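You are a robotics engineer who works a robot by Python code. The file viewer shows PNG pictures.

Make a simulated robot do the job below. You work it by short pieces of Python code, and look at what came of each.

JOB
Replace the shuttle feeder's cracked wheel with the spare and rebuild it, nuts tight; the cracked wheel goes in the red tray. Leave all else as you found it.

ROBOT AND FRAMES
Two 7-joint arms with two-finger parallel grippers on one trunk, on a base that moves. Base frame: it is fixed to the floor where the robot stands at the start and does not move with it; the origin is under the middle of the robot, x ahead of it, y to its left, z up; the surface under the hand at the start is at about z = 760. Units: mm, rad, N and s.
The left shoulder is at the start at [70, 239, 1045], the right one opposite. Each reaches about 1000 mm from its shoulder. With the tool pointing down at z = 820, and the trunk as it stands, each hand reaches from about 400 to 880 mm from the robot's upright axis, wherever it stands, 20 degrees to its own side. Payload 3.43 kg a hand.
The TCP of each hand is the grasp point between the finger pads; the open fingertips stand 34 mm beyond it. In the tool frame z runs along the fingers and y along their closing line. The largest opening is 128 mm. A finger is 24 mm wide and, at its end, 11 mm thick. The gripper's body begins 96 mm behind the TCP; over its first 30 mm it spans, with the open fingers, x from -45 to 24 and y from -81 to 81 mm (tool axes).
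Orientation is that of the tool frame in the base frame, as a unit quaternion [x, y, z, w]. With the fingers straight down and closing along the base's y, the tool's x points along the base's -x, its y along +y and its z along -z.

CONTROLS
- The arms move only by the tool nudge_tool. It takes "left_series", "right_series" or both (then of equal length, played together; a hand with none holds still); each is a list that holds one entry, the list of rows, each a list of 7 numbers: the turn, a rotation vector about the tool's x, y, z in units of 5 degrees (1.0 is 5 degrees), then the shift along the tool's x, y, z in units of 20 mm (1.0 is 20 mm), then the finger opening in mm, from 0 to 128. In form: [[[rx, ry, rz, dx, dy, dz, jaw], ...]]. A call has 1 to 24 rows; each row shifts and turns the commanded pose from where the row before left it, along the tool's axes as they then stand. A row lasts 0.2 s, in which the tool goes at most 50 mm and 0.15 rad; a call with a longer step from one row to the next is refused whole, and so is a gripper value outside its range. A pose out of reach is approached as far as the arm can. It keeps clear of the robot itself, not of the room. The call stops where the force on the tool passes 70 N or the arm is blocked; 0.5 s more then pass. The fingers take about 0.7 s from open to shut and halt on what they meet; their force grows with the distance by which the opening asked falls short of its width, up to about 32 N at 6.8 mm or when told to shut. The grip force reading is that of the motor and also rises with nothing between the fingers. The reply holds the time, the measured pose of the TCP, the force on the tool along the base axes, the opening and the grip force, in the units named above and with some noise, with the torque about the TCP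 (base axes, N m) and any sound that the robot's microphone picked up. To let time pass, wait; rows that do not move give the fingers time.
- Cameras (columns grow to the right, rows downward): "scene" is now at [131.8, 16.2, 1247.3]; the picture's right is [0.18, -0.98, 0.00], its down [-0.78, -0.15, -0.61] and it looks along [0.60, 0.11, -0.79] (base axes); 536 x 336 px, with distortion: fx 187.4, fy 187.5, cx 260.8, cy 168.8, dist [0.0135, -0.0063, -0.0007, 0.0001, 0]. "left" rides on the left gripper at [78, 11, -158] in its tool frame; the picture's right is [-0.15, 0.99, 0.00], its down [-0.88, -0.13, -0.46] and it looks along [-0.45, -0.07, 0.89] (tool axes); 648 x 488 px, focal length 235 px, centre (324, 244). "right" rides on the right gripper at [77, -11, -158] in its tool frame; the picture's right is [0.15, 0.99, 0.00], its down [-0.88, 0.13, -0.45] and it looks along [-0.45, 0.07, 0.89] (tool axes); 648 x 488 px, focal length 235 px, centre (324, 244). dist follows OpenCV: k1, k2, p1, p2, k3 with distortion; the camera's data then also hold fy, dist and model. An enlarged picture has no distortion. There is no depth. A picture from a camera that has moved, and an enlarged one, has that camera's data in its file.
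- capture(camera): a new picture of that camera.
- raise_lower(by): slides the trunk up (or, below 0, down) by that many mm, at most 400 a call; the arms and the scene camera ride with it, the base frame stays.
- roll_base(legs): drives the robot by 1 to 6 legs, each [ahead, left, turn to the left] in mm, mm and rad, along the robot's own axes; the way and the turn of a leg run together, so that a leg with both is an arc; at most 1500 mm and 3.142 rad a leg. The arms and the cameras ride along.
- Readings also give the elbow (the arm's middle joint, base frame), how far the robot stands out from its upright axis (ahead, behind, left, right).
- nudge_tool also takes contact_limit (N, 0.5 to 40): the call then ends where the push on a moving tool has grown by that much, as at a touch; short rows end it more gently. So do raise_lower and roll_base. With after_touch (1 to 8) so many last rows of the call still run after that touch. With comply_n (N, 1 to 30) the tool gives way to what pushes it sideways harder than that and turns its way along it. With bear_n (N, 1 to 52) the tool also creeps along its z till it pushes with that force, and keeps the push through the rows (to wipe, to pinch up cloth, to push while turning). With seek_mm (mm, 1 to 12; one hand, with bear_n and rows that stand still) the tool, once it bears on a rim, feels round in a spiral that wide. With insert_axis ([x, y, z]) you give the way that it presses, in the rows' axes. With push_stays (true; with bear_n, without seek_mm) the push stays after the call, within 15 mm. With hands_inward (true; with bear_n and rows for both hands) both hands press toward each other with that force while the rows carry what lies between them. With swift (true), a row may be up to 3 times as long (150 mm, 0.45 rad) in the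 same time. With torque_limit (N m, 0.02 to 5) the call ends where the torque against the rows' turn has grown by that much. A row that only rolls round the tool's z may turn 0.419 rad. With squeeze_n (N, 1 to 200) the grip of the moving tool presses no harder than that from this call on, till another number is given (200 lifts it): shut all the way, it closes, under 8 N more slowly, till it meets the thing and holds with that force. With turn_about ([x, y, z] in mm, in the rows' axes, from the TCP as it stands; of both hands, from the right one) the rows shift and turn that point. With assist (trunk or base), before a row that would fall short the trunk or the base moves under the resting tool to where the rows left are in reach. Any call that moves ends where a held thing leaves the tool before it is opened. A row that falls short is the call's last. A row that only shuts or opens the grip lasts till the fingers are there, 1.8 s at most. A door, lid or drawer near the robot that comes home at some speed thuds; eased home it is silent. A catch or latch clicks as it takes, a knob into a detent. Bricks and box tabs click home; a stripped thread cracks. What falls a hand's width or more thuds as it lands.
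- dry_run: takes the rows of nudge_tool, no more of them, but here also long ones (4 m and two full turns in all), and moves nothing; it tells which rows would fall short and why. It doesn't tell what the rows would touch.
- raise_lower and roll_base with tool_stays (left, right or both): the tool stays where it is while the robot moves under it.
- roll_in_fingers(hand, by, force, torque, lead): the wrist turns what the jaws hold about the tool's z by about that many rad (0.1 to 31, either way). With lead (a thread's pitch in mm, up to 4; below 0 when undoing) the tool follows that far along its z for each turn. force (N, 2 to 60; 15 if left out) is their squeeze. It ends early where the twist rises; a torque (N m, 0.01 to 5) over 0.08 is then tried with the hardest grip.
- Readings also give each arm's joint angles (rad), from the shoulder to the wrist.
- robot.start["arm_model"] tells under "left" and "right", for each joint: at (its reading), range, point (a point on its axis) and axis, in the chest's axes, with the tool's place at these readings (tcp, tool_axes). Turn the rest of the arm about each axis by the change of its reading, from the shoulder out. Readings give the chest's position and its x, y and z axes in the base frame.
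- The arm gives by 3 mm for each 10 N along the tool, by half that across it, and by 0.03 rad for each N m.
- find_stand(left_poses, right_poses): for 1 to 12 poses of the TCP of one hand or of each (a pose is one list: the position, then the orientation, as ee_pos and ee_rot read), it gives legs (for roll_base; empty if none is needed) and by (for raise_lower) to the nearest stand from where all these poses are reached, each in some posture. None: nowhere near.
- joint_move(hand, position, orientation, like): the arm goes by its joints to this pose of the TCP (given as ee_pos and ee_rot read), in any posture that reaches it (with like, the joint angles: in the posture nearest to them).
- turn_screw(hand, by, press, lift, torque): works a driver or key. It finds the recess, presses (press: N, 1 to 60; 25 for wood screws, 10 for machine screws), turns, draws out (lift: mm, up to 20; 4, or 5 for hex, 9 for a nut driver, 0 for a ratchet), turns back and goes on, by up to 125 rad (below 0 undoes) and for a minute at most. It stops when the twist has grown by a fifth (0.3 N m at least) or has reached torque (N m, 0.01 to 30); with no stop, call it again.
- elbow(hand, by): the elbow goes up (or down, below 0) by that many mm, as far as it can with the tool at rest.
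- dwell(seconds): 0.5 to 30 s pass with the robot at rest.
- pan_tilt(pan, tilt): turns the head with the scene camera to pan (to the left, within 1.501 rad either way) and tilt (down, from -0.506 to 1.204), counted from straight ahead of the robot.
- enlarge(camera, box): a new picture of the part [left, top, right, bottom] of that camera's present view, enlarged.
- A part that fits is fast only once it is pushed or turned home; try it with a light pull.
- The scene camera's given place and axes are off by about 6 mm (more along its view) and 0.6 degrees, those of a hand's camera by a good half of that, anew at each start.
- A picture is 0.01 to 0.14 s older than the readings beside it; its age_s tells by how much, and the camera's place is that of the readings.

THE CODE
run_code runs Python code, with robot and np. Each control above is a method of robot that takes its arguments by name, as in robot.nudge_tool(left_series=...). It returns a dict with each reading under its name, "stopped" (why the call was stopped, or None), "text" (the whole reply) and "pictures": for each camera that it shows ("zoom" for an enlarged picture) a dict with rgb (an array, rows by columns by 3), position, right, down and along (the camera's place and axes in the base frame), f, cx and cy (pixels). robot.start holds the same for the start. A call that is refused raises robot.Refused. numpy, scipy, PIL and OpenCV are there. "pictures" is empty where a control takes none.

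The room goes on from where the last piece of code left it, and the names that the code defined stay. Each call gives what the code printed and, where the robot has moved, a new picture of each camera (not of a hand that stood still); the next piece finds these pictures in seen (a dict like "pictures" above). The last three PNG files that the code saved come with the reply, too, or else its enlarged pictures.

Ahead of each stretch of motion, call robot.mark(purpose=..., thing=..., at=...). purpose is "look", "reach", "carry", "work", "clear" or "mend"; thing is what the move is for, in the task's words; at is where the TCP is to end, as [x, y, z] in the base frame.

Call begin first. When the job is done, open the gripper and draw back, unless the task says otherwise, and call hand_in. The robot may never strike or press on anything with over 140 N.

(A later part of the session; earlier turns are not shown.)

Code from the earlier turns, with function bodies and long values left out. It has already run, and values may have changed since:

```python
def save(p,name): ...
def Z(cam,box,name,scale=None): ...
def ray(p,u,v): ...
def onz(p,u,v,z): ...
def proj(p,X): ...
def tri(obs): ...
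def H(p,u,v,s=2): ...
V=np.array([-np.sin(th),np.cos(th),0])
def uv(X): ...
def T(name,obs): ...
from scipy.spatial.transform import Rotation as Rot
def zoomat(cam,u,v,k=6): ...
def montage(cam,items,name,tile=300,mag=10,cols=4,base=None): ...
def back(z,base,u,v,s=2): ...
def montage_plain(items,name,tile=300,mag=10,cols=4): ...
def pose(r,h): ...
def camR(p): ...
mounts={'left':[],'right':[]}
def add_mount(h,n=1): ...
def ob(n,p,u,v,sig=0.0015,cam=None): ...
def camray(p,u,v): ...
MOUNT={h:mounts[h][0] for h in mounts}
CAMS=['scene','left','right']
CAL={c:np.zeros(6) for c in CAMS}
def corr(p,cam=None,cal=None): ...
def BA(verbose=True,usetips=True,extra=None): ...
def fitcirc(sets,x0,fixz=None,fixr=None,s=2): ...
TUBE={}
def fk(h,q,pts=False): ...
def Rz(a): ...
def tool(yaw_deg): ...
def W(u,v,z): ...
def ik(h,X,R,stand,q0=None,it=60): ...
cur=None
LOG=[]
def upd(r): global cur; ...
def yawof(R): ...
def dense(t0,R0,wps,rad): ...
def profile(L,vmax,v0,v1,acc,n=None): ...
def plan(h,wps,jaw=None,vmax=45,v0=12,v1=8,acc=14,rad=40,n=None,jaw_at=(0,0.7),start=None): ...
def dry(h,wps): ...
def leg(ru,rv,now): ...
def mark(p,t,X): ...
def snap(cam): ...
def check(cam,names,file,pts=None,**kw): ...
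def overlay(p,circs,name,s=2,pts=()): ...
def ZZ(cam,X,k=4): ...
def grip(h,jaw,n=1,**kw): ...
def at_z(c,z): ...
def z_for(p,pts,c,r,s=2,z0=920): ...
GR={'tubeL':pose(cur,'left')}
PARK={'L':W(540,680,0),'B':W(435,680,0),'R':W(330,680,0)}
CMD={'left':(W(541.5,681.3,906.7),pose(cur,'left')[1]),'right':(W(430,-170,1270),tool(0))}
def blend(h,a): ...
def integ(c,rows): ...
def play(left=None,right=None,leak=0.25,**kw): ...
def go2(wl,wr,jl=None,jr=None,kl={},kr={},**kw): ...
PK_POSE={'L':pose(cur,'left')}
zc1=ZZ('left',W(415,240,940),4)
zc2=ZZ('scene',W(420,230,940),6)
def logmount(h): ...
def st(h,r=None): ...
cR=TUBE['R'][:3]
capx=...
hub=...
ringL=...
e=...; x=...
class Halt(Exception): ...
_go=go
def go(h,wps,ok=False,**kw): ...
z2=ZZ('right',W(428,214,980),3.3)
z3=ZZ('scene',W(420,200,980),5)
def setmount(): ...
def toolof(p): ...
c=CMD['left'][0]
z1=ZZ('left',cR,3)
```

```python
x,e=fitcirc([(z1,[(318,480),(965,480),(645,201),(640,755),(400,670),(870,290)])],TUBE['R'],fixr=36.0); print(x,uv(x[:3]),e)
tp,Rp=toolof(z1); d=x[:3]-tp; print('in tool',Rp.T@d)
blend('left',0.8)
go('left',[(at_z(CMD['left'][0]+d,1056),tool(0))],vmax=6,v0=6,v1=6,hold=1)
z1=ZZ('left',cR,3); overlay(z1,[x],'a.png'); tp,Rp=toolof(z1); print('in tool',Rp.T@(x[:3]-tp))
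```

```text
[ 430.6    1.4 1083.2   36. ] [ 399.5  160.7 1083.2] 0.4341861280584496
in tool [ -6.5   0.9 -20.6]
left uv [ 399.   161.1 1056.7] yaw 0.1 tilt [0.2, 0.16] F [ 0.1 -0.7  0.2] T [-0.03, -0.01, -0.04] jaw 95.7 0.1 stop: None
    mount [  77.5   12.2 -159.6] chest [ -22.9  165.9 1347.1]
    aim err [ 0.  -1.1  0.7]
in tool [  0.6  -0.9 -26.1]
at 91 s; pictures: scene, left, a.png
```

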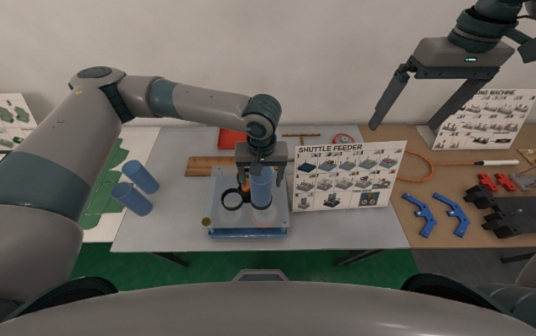

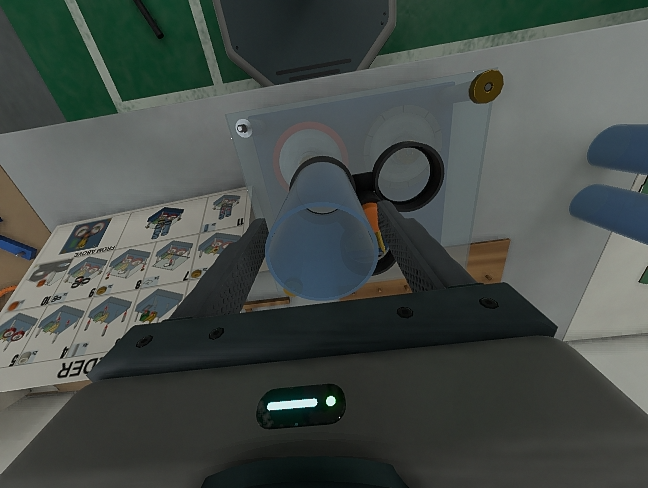

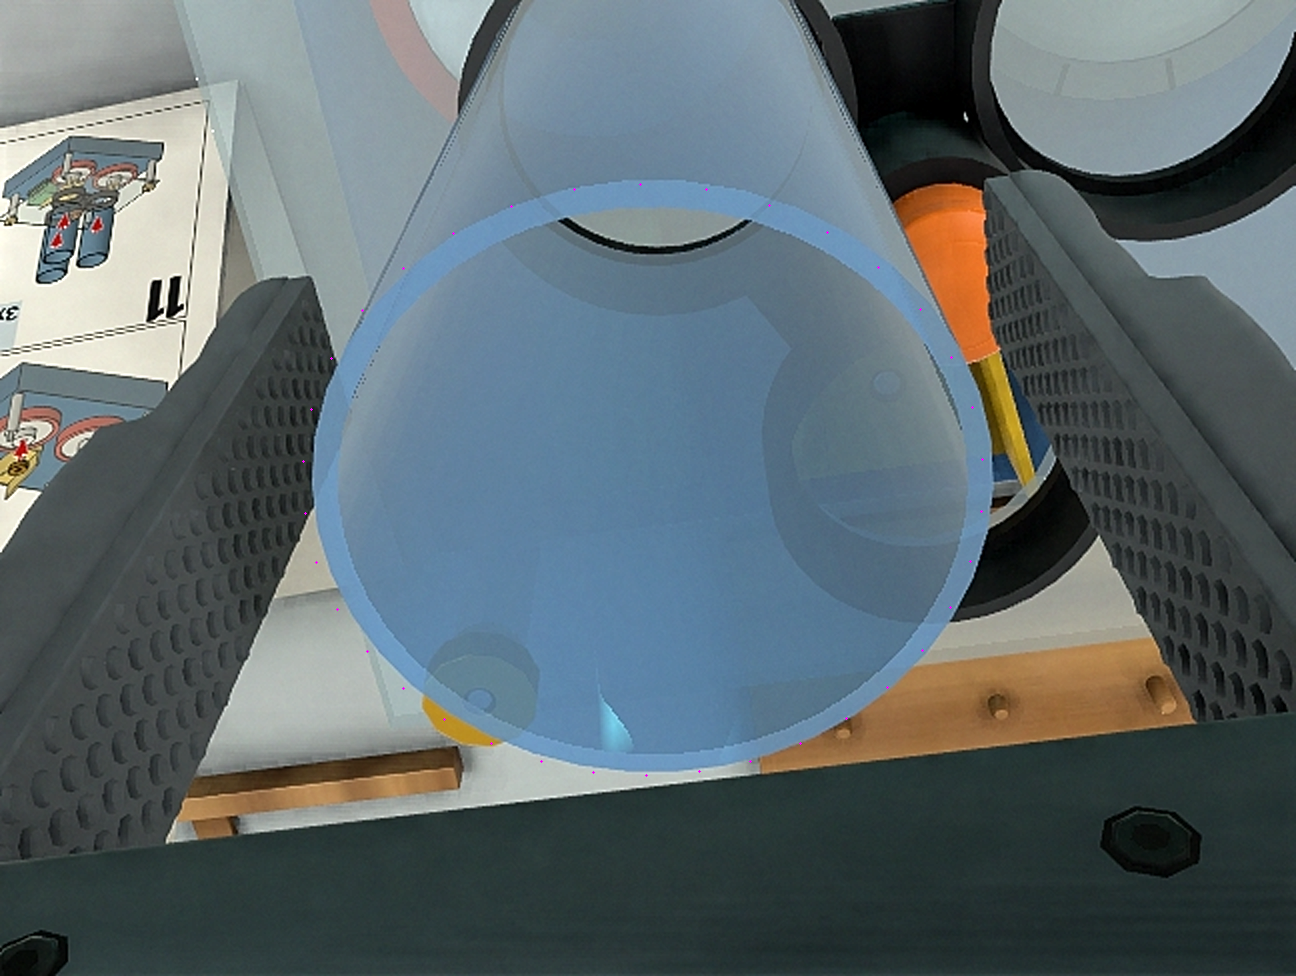

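```python
grip('left',0,2,squeeze_n=28)
GR['tubeR']=pose(cur,'left')
mark('carry','right tube',at_z(PARK['R'],902))
go('left',[(CMD['left'][0]+[0,0,28],None)],vmax=4,v0=3,v1=4,contact_limit=12,ok=True)
```

```text
left uv [ 399.1  160.9 1056.7] yaw 0.1 tilt [0.07, 0.25] F [-0.2  0.6  1.8] T [-0.06, -0.01, -0.01] jaw 72.0 25.4 stop: None
    mount [  77.7   11.5 -158.5] chest [ -22.9  166.1 1347.2]
left uv [ 400.3  163.2 1083.9] yaw 0.2 tilt [0.05, 0.36] F [-1.1  0.1 -1.8] T [-0.01, 0.02, -0.02] jaw 71.9 24.9 stop: None
    mount [  78.4   11.6 -159. ] chest [ -22.8  166.  1347.1]
    aim err [ 1.3  1.6 -0.4]
at 94 s; pictures: scene, left
```

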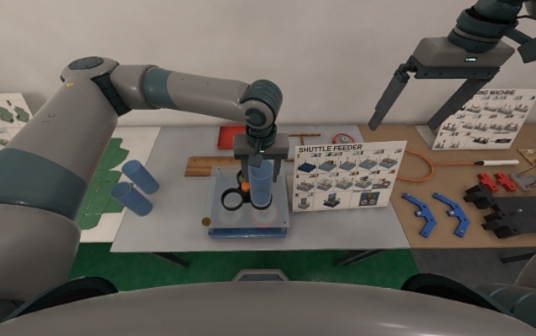

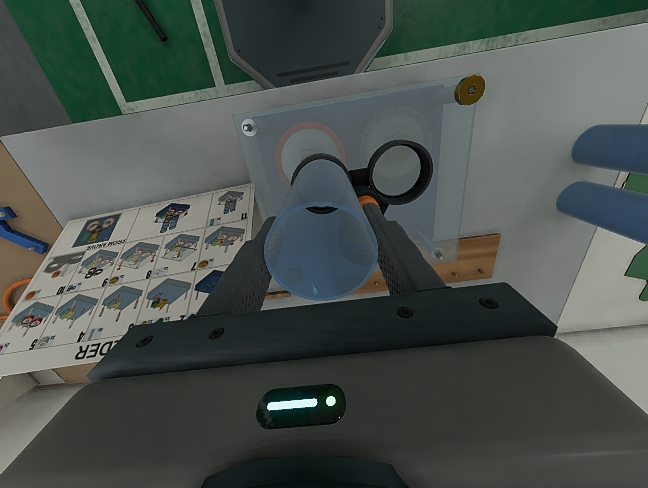

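```python
c=CMD['left'][0]
go('left',[(c+[0,0,52],None),(W(375,420,1135),None),(at_z(PARK['R'],1045),tool(0)),(at_z(PARK['R'],912),None)],rad=[15,60,50])
go('left',[(at_z(CMD['left'][0],892),tool(0))],vmax=3,v0=3,v1=3,contact_limit=3,ok=True)
PK_POSE['R']=pose(cur,'left')
zc3=ZZ('scene',W(428,214,930),6); overlay(zc3,[capx,hub],'a.png')
zc4=ZZ('right',W(428,214,930),5); overlay(zc4,[capx,hub],'b.png')
```

```text
left uv [331.7 680.  910.3] yaw 0.2 tilt [0.09, 0.13] F [-0.4 -1.  -0.9] T [-0.02, -0.04, 0.02] jaw 71.9 25.1 stop: None
    mount [  79.5   12.  -159.1] chest [ -25.1  167.4 1347.7]
    aim err [ 1.7  0.  -1.7]
left uv [331.8 679.8 901.3] yaw 0.2 tilt [0.09, 0.13] F [-0.4 -0.5  0.2] T [0.04, 0.01, 0.0] jaw 71.9 25.0 stop: stopped in row 6 (left hand): the force on the tool changed by as much as was asked; the commanded pose now lies on the row's line, as far along as the tool got
    ["stopped in row 6 (left hand): the force on the tool changed by as much as was asked; the commanded pose now lies on the row's line, as far along as the tool got"]
    mount [  79.4   12.9 -157.6] chest [ -24.7  167.7 1347.6]
    aim err [ 1.4 -0.2  9.3]
at 101 s; pictures: scene, left, a.png, b.png
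```

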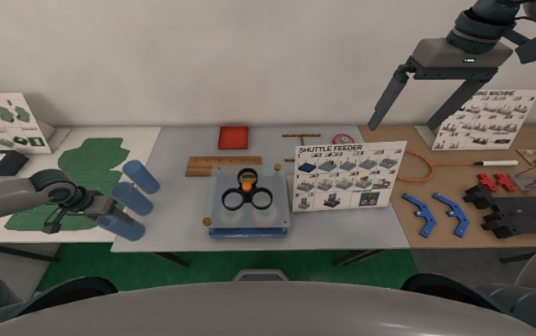

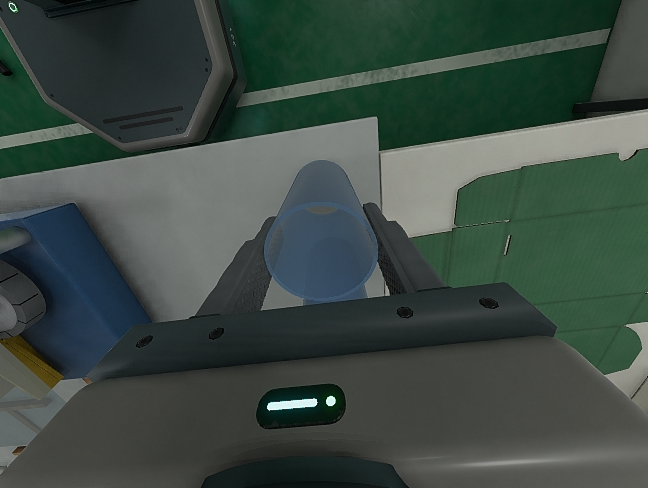

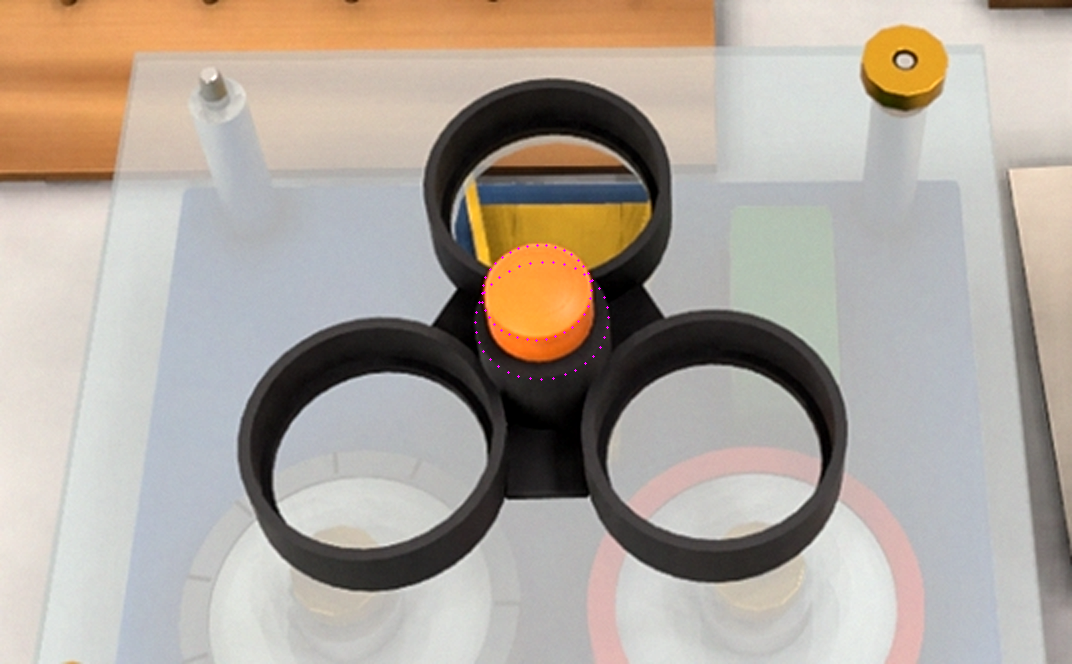

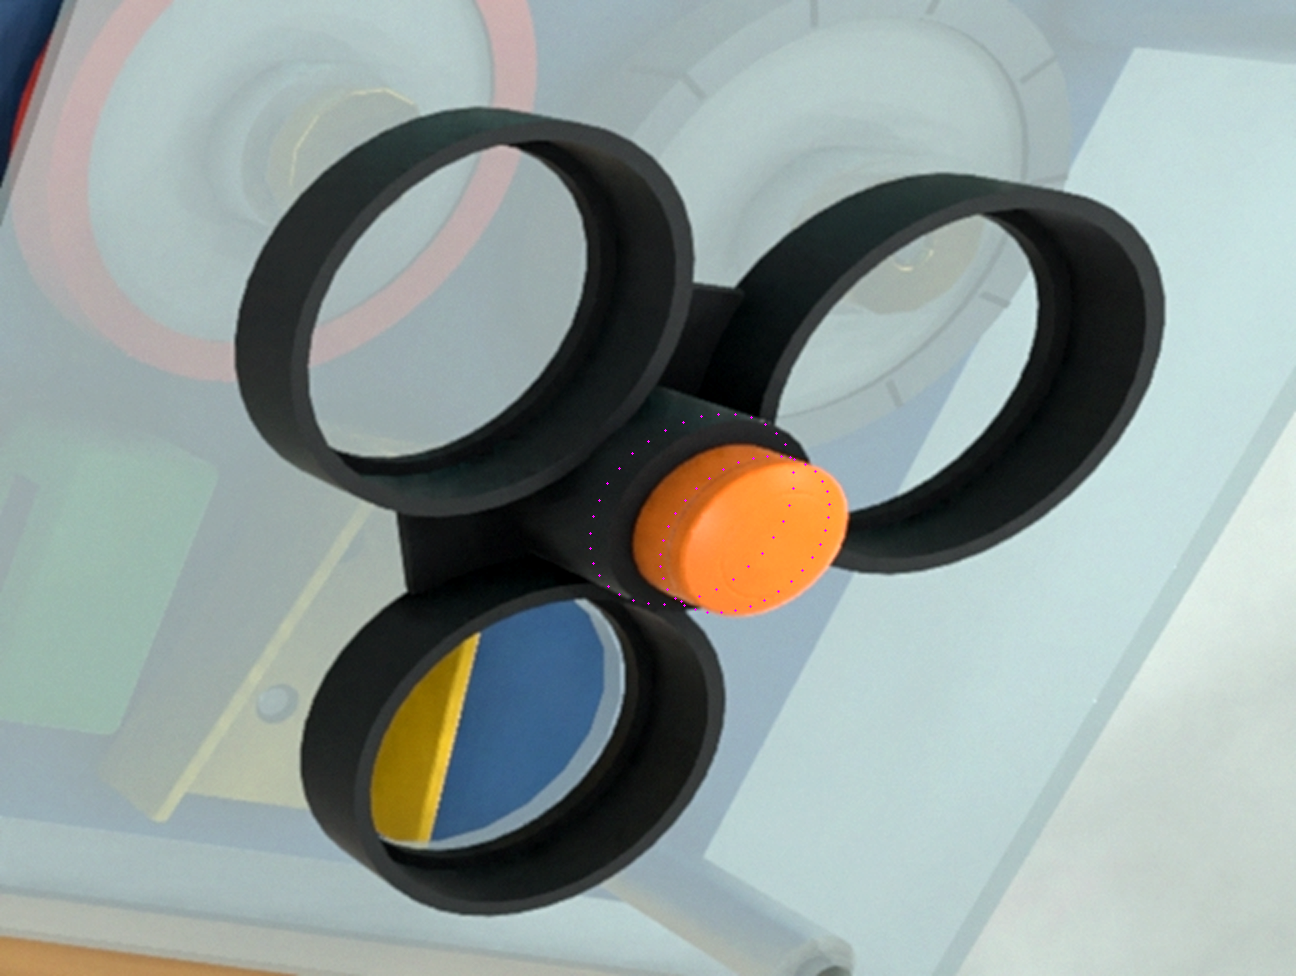

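```python
capx,e=fitcirc([(zc1,[(346,632),(602,640),(474,497),(474,776)]),(zc3,[(484,292),(593,292),(538,243),(538,339)]),(zc4,[(680,545),(848,517),(795,461),(738,616)])],capx); print('cap',capx,uv(capx[:3]),e)
hub,e=fitcirc([(zc1,[(322,620),(627,625),(474,454),(474,788)]),(zc3,[(476,322),(610,322),(540,380)]),(zc4,[(615,545),(745,419),(806,455)])],hub); print('hub',hub,uv(hub[:3]),e)
for n,a,b in [('L',[(238,445),(370,318),(506,430),(370,561)],[(1164,315),(885,573),(1040,193),(762,400)]),('R',[(583,430),(715,310),(847,430),(717,552)],[(693,265),(435,515),(290,390),(555,120)]),('B',[(424,185),(548,79),(672,185)],[(724,700),(487,915),(355,795),(590,584)])]:
    x,e=fitcirc([(zc3,a),(zc4,b)],np.array([*TUBE[n][:2],931,41.])); print(n,x,uv(x[:3]),e)
mark('clear','right tube',at_z(PARK['R'],985))
grip('left',96)
mark('reach','orange cap',at_z(capx,986))
go('left',[(at_z(CMD['left'][0],1010),None),(W(400,400,1040),None),(at_z(capx,1040),tool(0)),(at_z(capx,1012),None)],rad=[30,60,20],jaw=52,jaw_at=(0.3,0.7))
z1=ZZ('left',capx[:3],5); overlay(z1,[capx,hub],'a.png'); tp,Rp=toolof(z1); print('in tool',Rp.T@(capx[:3]-tp))
```

```text
cap [476.8  40.9 963.2  16.3] [427.8 214.5 963.2] 1.4270942452777753
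hub [475.6  40.9 947.6  20.1] [426.7 214.1 947.6] 1.6599191685501147
L [466.1  99.4 932.1  40.2] [396.2 265.  932.1] 1.8213248178474188
R [429.2   2.5 932.   40.3] [397.8 161.2 932. ] 1.130981318489873
B [531.5  18.8 933.   39.9] [486.8 214.2 933. ] 1.1660575261645363
left uv [332.9 681.  901.5] yaw 0.2 tilt [0.09, 0.13] F [ 0.2 -0.1 -0.1] T [0.03, 0.0, 0.01] jaw 95.8 0.0 stop: None
    mount [  79.8   10.9 -159.3] chest [ -24.9  167.4 1347.7]
left uv [ 425.6  214.3 1013.5] yaw 0.1 tilt [0.13, -0.09] F [-0.1  0.2 -0.5] T [0.01, 0.01, 0.01] jaw 51.7 0.0 stop: None
    mount [  79.    13.2 -159.3] chest [ -23.5  167.2 1347.4]
    aim err [-2.2 -0.2  1.5]
in tool [-2.3 -0.3 50.4]
at 106 s; pictures: scene, left, a.png
```

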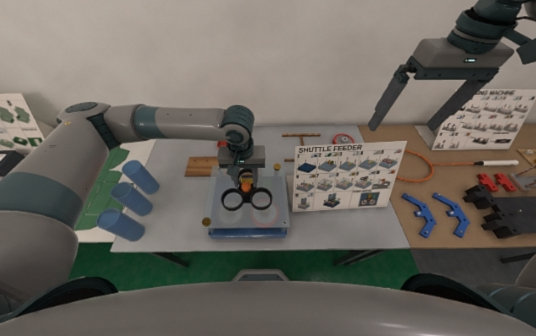

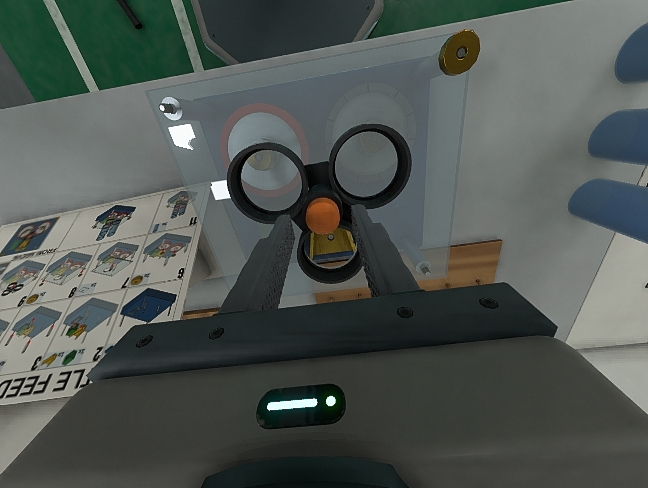

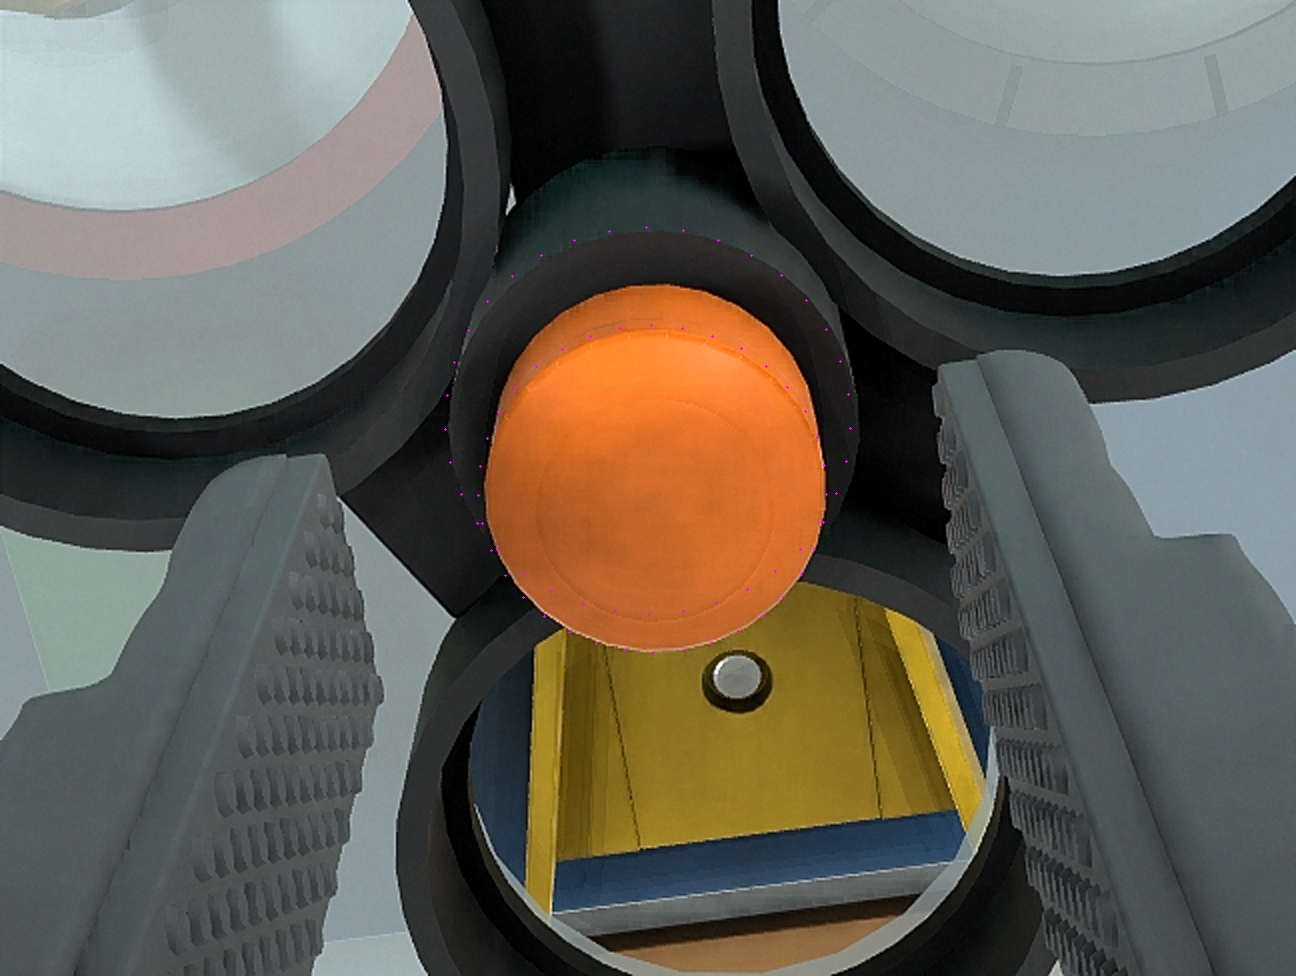

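```python
def rel(p,pts,x0,fixz=None,fixr=None):
    x,e=fitcirc([(p,pts)],np.array(x0,float),fixz=fixz,fixr=fixr); tp,Rp=toolof(p)
    print('fit',uv(x[:3]),'r %.1f'%x[3],'res %.2f'%e,'tool at',uv(tp),'in tool',Rp.T@(x[:3]-tp)); return x,x[:3]-tp
x,d=rel(z1,[(485,490),(826,480),(655,329),(655,651)],capx,fixz=963.2)
go('left',[(CMD['left'][0]+[d[0],d[1],984.8-toolof(z1)[0][2]],None)],vmax=10,v0=10,v1=4)
grip('left',0,1,squeeze_n=200)
z1=ZZ('left',capx[:3],5); overlay(z1,[capx,hub],'a.png')
zc4=ZZ('right',capx[:3],6); overlay(zc4,[],'b.png')
```

```text
fit [427.9 214.8 963.2] r 16.0 res 0.04 tool at [ 425.3  215.1 1013.6] in tool [-2.5 -0.  50.4]
left uv [428.9 213.8 984.9] yaw 0.1 tilt [0.23, 0.04] F [-0.2 -0.2  0. ] T [-0.03, 0.0, 0.0] jaw 51.7 0.1 stop: None
    mount [  78.6   11.5 -160.5] chest [ -23.6  167.2 1347.4]
    aim err [-0.9 -0.4  1.3]
left uv [428.9 215.2 983.3] yaw -0.1 tilt [0.07, 0.25] F [ 0.2  3.4 -0.3] T [-0.05, -0.04, -0.01] jaw 31.0 32.2 stop: None
    mount [  78.1   10.6 -159.9] chest [ -23.7  167.4 1347.2]
at 108 s; pictures: scene, left, a.png, b.png
```

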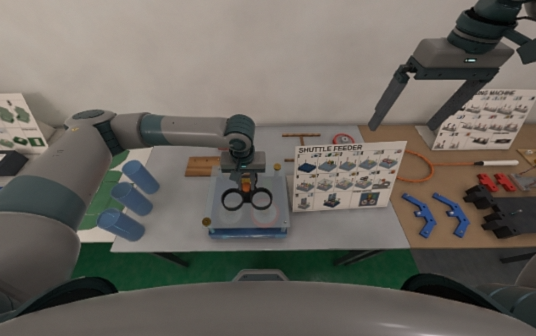

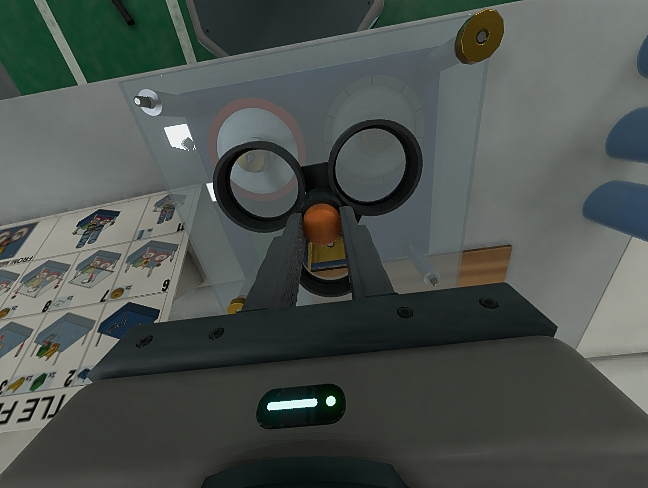

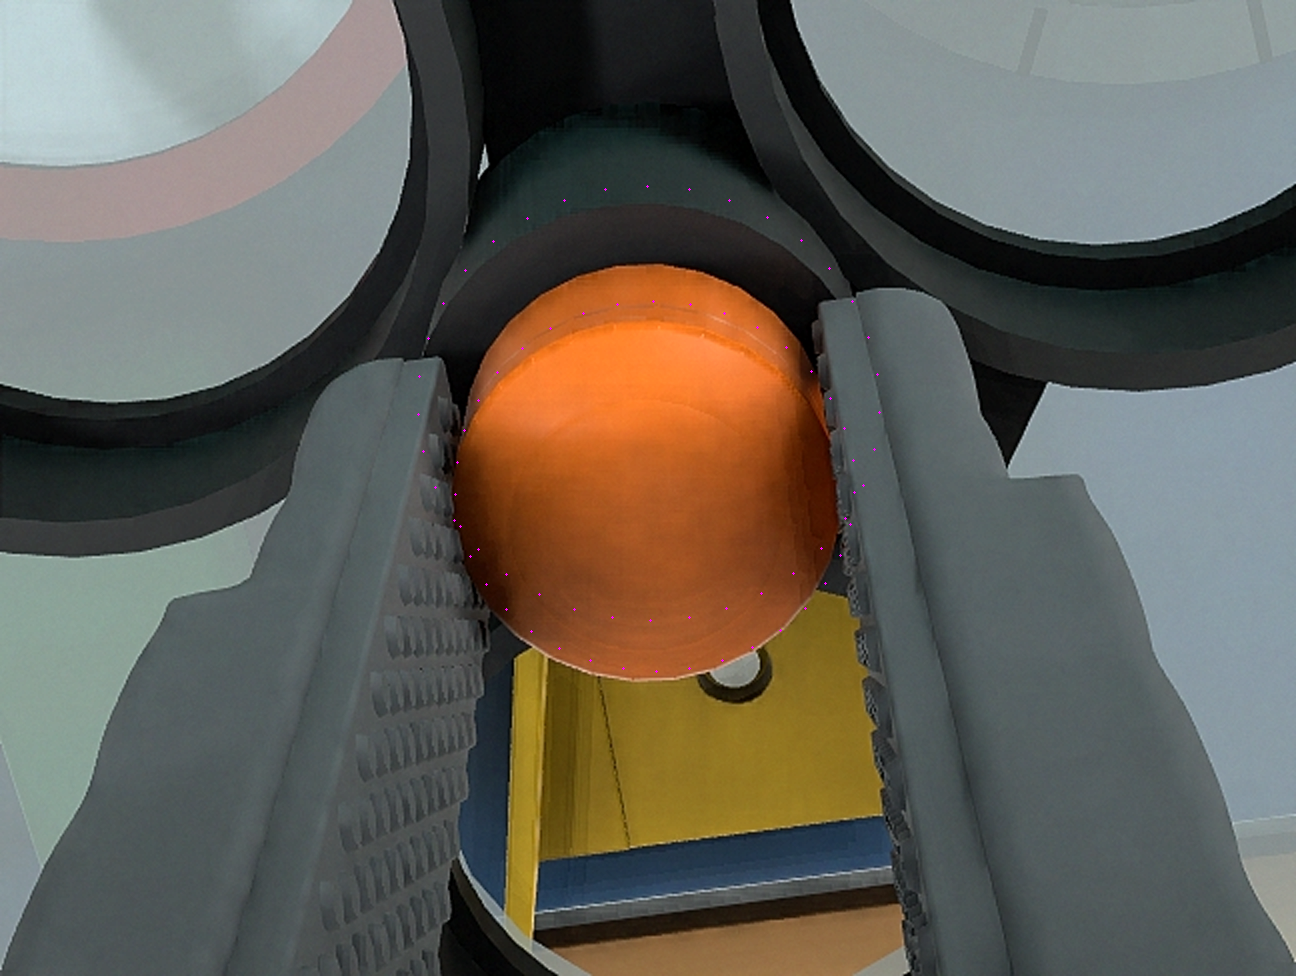

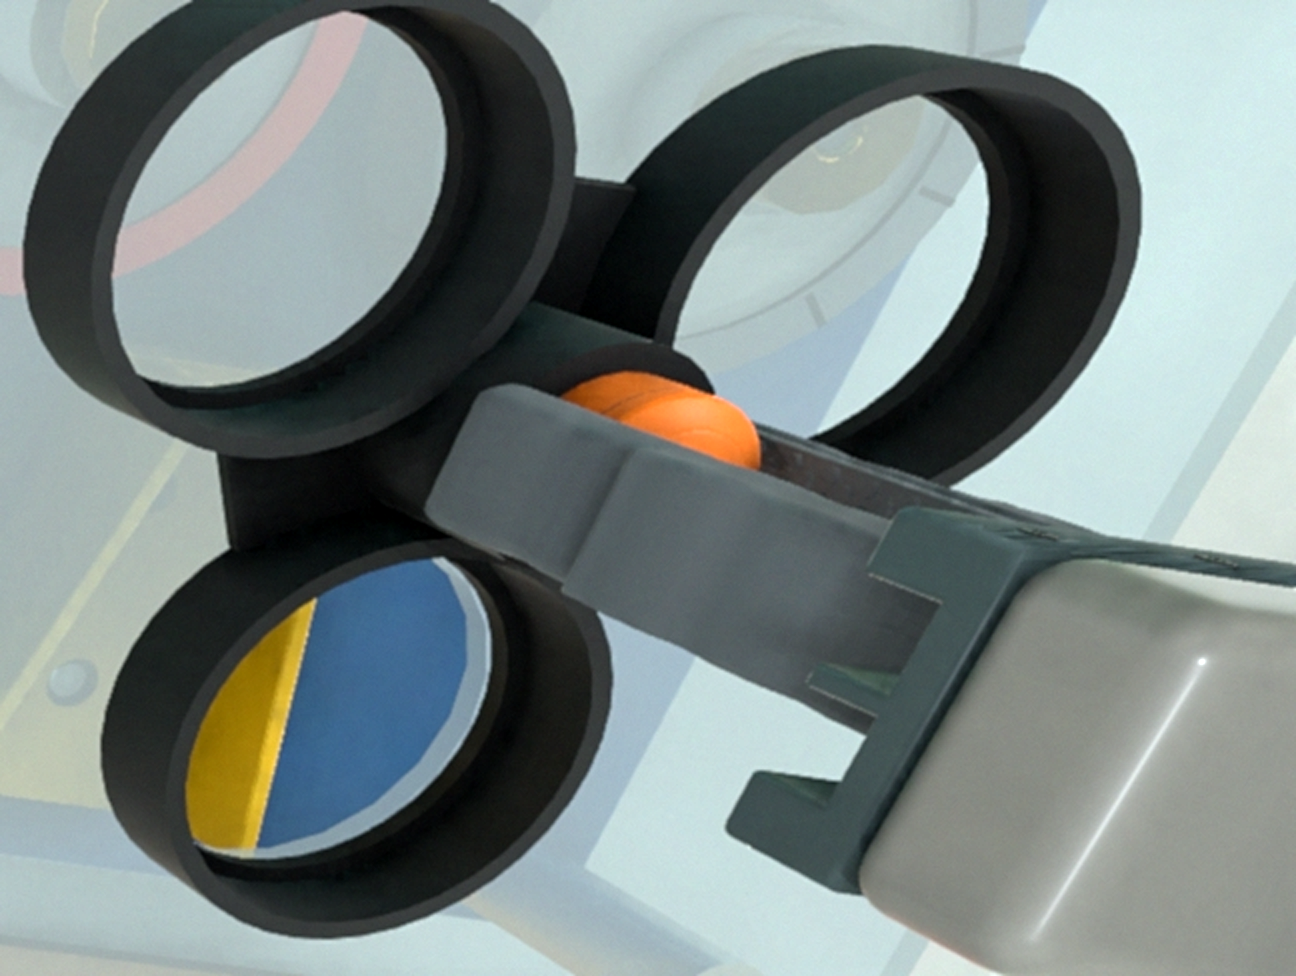

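```python
GR['cap']=pose(cur,'left'); zcap=z1
mark('work','orange cap',at_z(capx,1005))
go('left',[(CMD['left'][0]+V*0.5+[0,0,22],None)],vmax=2.5,v0=2,v1=3,contact_limit=22,ok=True)
z1=ZZ('left',capx[:3],5); overlay(z1,[],'a.png')
zc4=ZZ('right',capx[:3],6); overlay(zc4,[],'b.png')
```

```text
left uv [ 430.6  216.3 1005.3] yaw -0.1 tilt [0.09, 0.13] F [ 0.5  0.3 -0.2] T [-0.03, 0.0, 0.0] jaw 31.0 31.6 stop: None
    ['heard: pop']
    mount [  78.4   10.6 -160. ] chest [ -23.1  167.3 1347.6]
    aim err [ 1.2  1.4 -0.4]
at 111 s; pictures: scene, left, a.png, b.png
```

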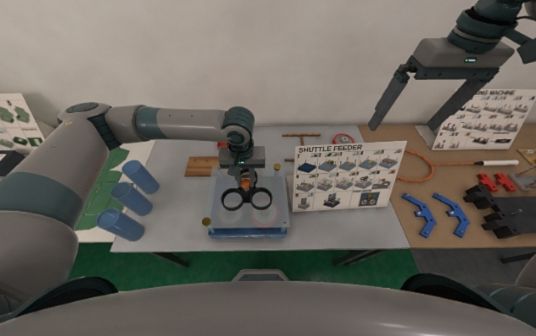

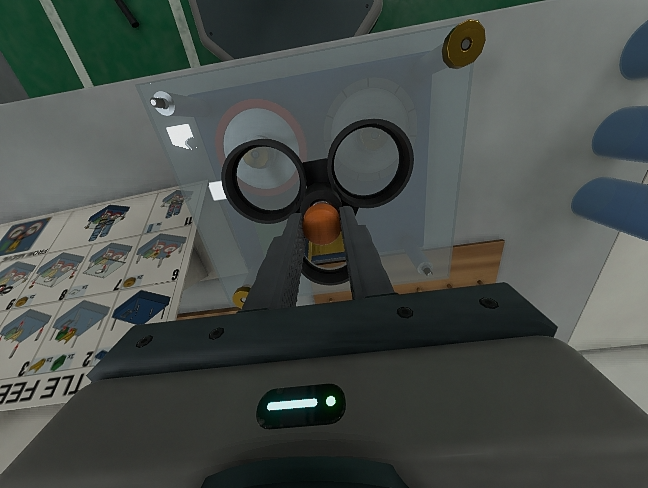

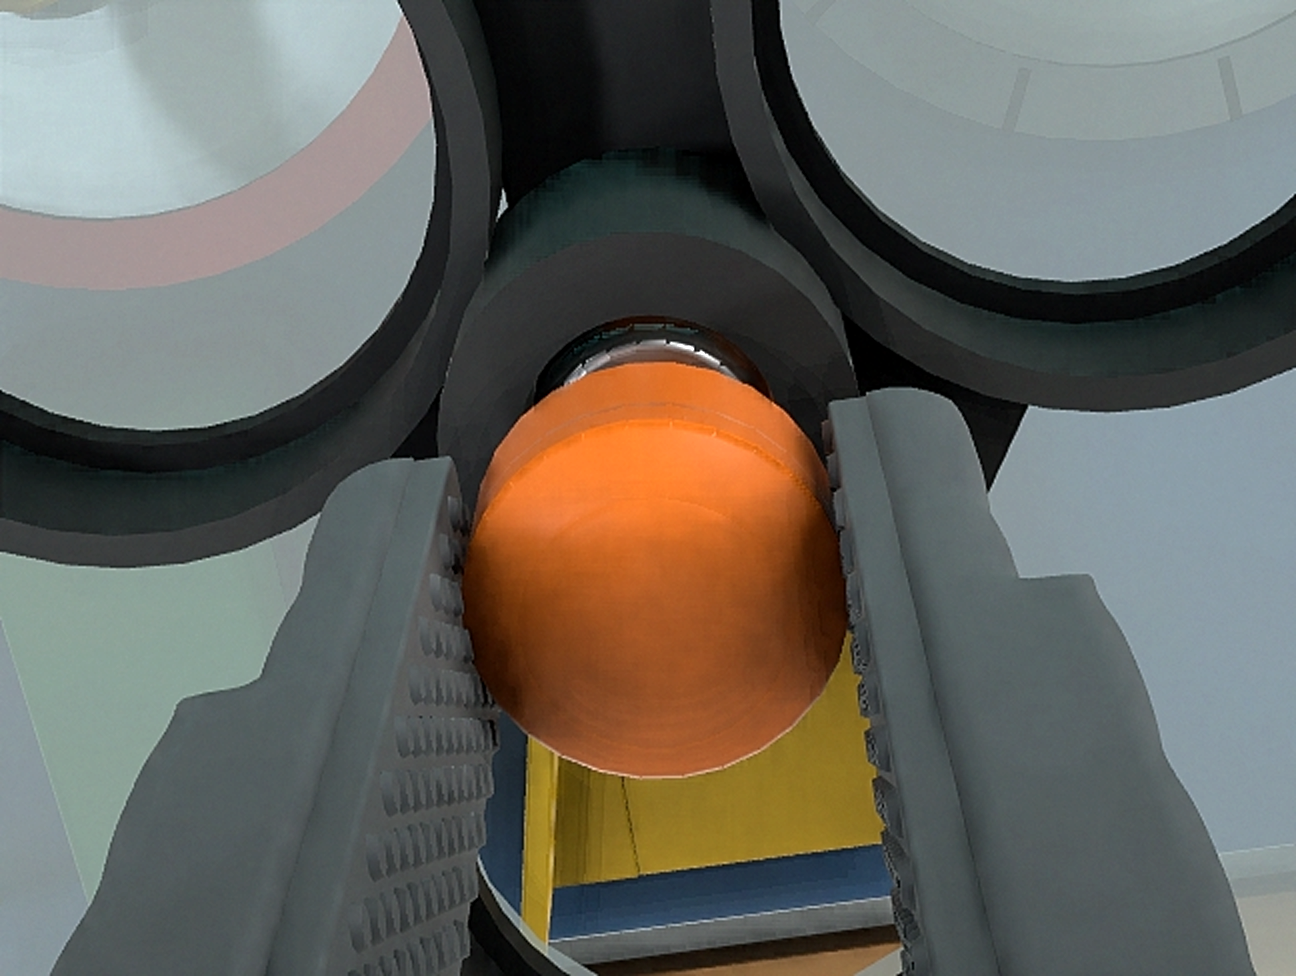

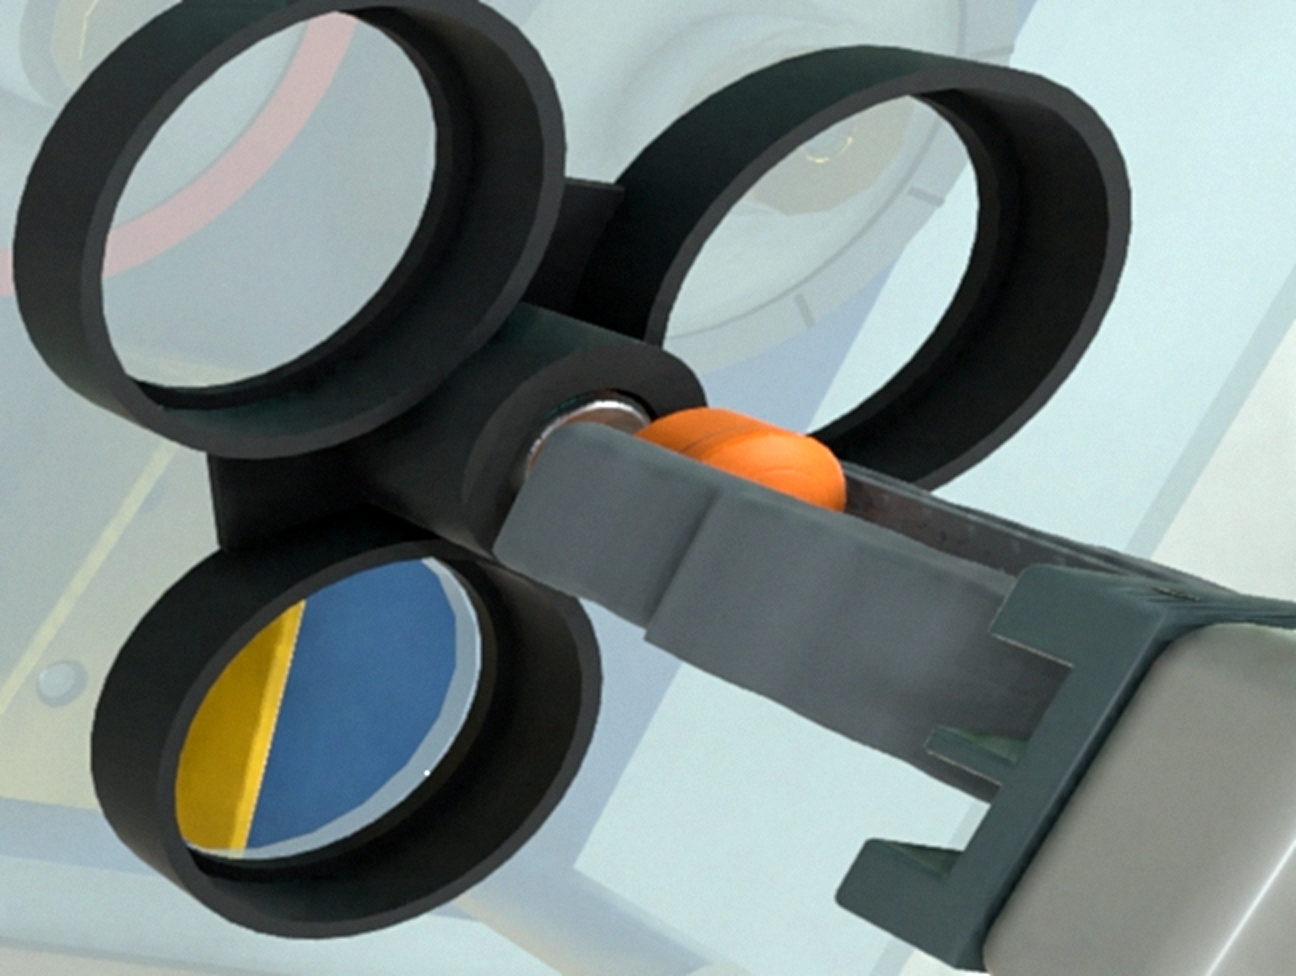

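```python
PARK['cap']=W(635,505,0)
mark('carry','orange cap',at_z(PARK['cap'],799))
c=CMD['left'][0]
go('left',[(c+[0,0,12],None),(W(590,450,1005),None),(at_z(PARK['cap'],900),tool(0)),(at_z(PARK['cap'],811),None)],rad=[8,60,40])
go('left',[(at_z(CMD['left'][0],790),tool(0))],vmax=2.5,v0=2.5,v1=2.5,contact_limit=3,ok=True)
PK_POSE['cap']=pose(cur,'left')
z1=ZZ('left',at_z(PARK['cap'],775),5); overlay(z1,[],'a.png')
zc3=ZZ('scene',W(428,214,930),6); overlay(zc3,[hub],'b.png')
zc4=ZZ('right',capx[:3],6); overlay(zc4,[hub],'c.png')
```

```text
left uv [637.5 502.8 813.1] yaw -0.1 tilt [0.02, -0.11] F [ 0.9  0.1 -0.4] T [0.0, 0.02, -0.03] jaw 31.0 31.9 stop: None
    mount [  79.    12.7 -157.7] chest [ -23.5  167.2 1347.8]
    aim err [ 2.5 -2.2  2.1]
left uv [636.7 501.8 802.5] yaw -0.1 tilt [0.02, -0.11] F [-0.3  0.7 -0.4] T [0.03, 0.01, -0.02] jaw 31.0 32.4 stop: stopped in row 7 (left hand): the force on the tool changed by as much as was asked; the commanded pose now lies on the row's line, as far along as the tool got
    ["stopped in row 7 (left hand): the force on the tool changed by as much as was asked; the commanded pose now lies on the row's line, as far along as the tool got"]
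    mount [  78.4   13.  -159.1] chest [ -23.2  167.3 1347.7]
    aim err [ 1.1 -2.6 12.5]
at 117 s; pictures: scene, left, a.png, b.png, c.png
```

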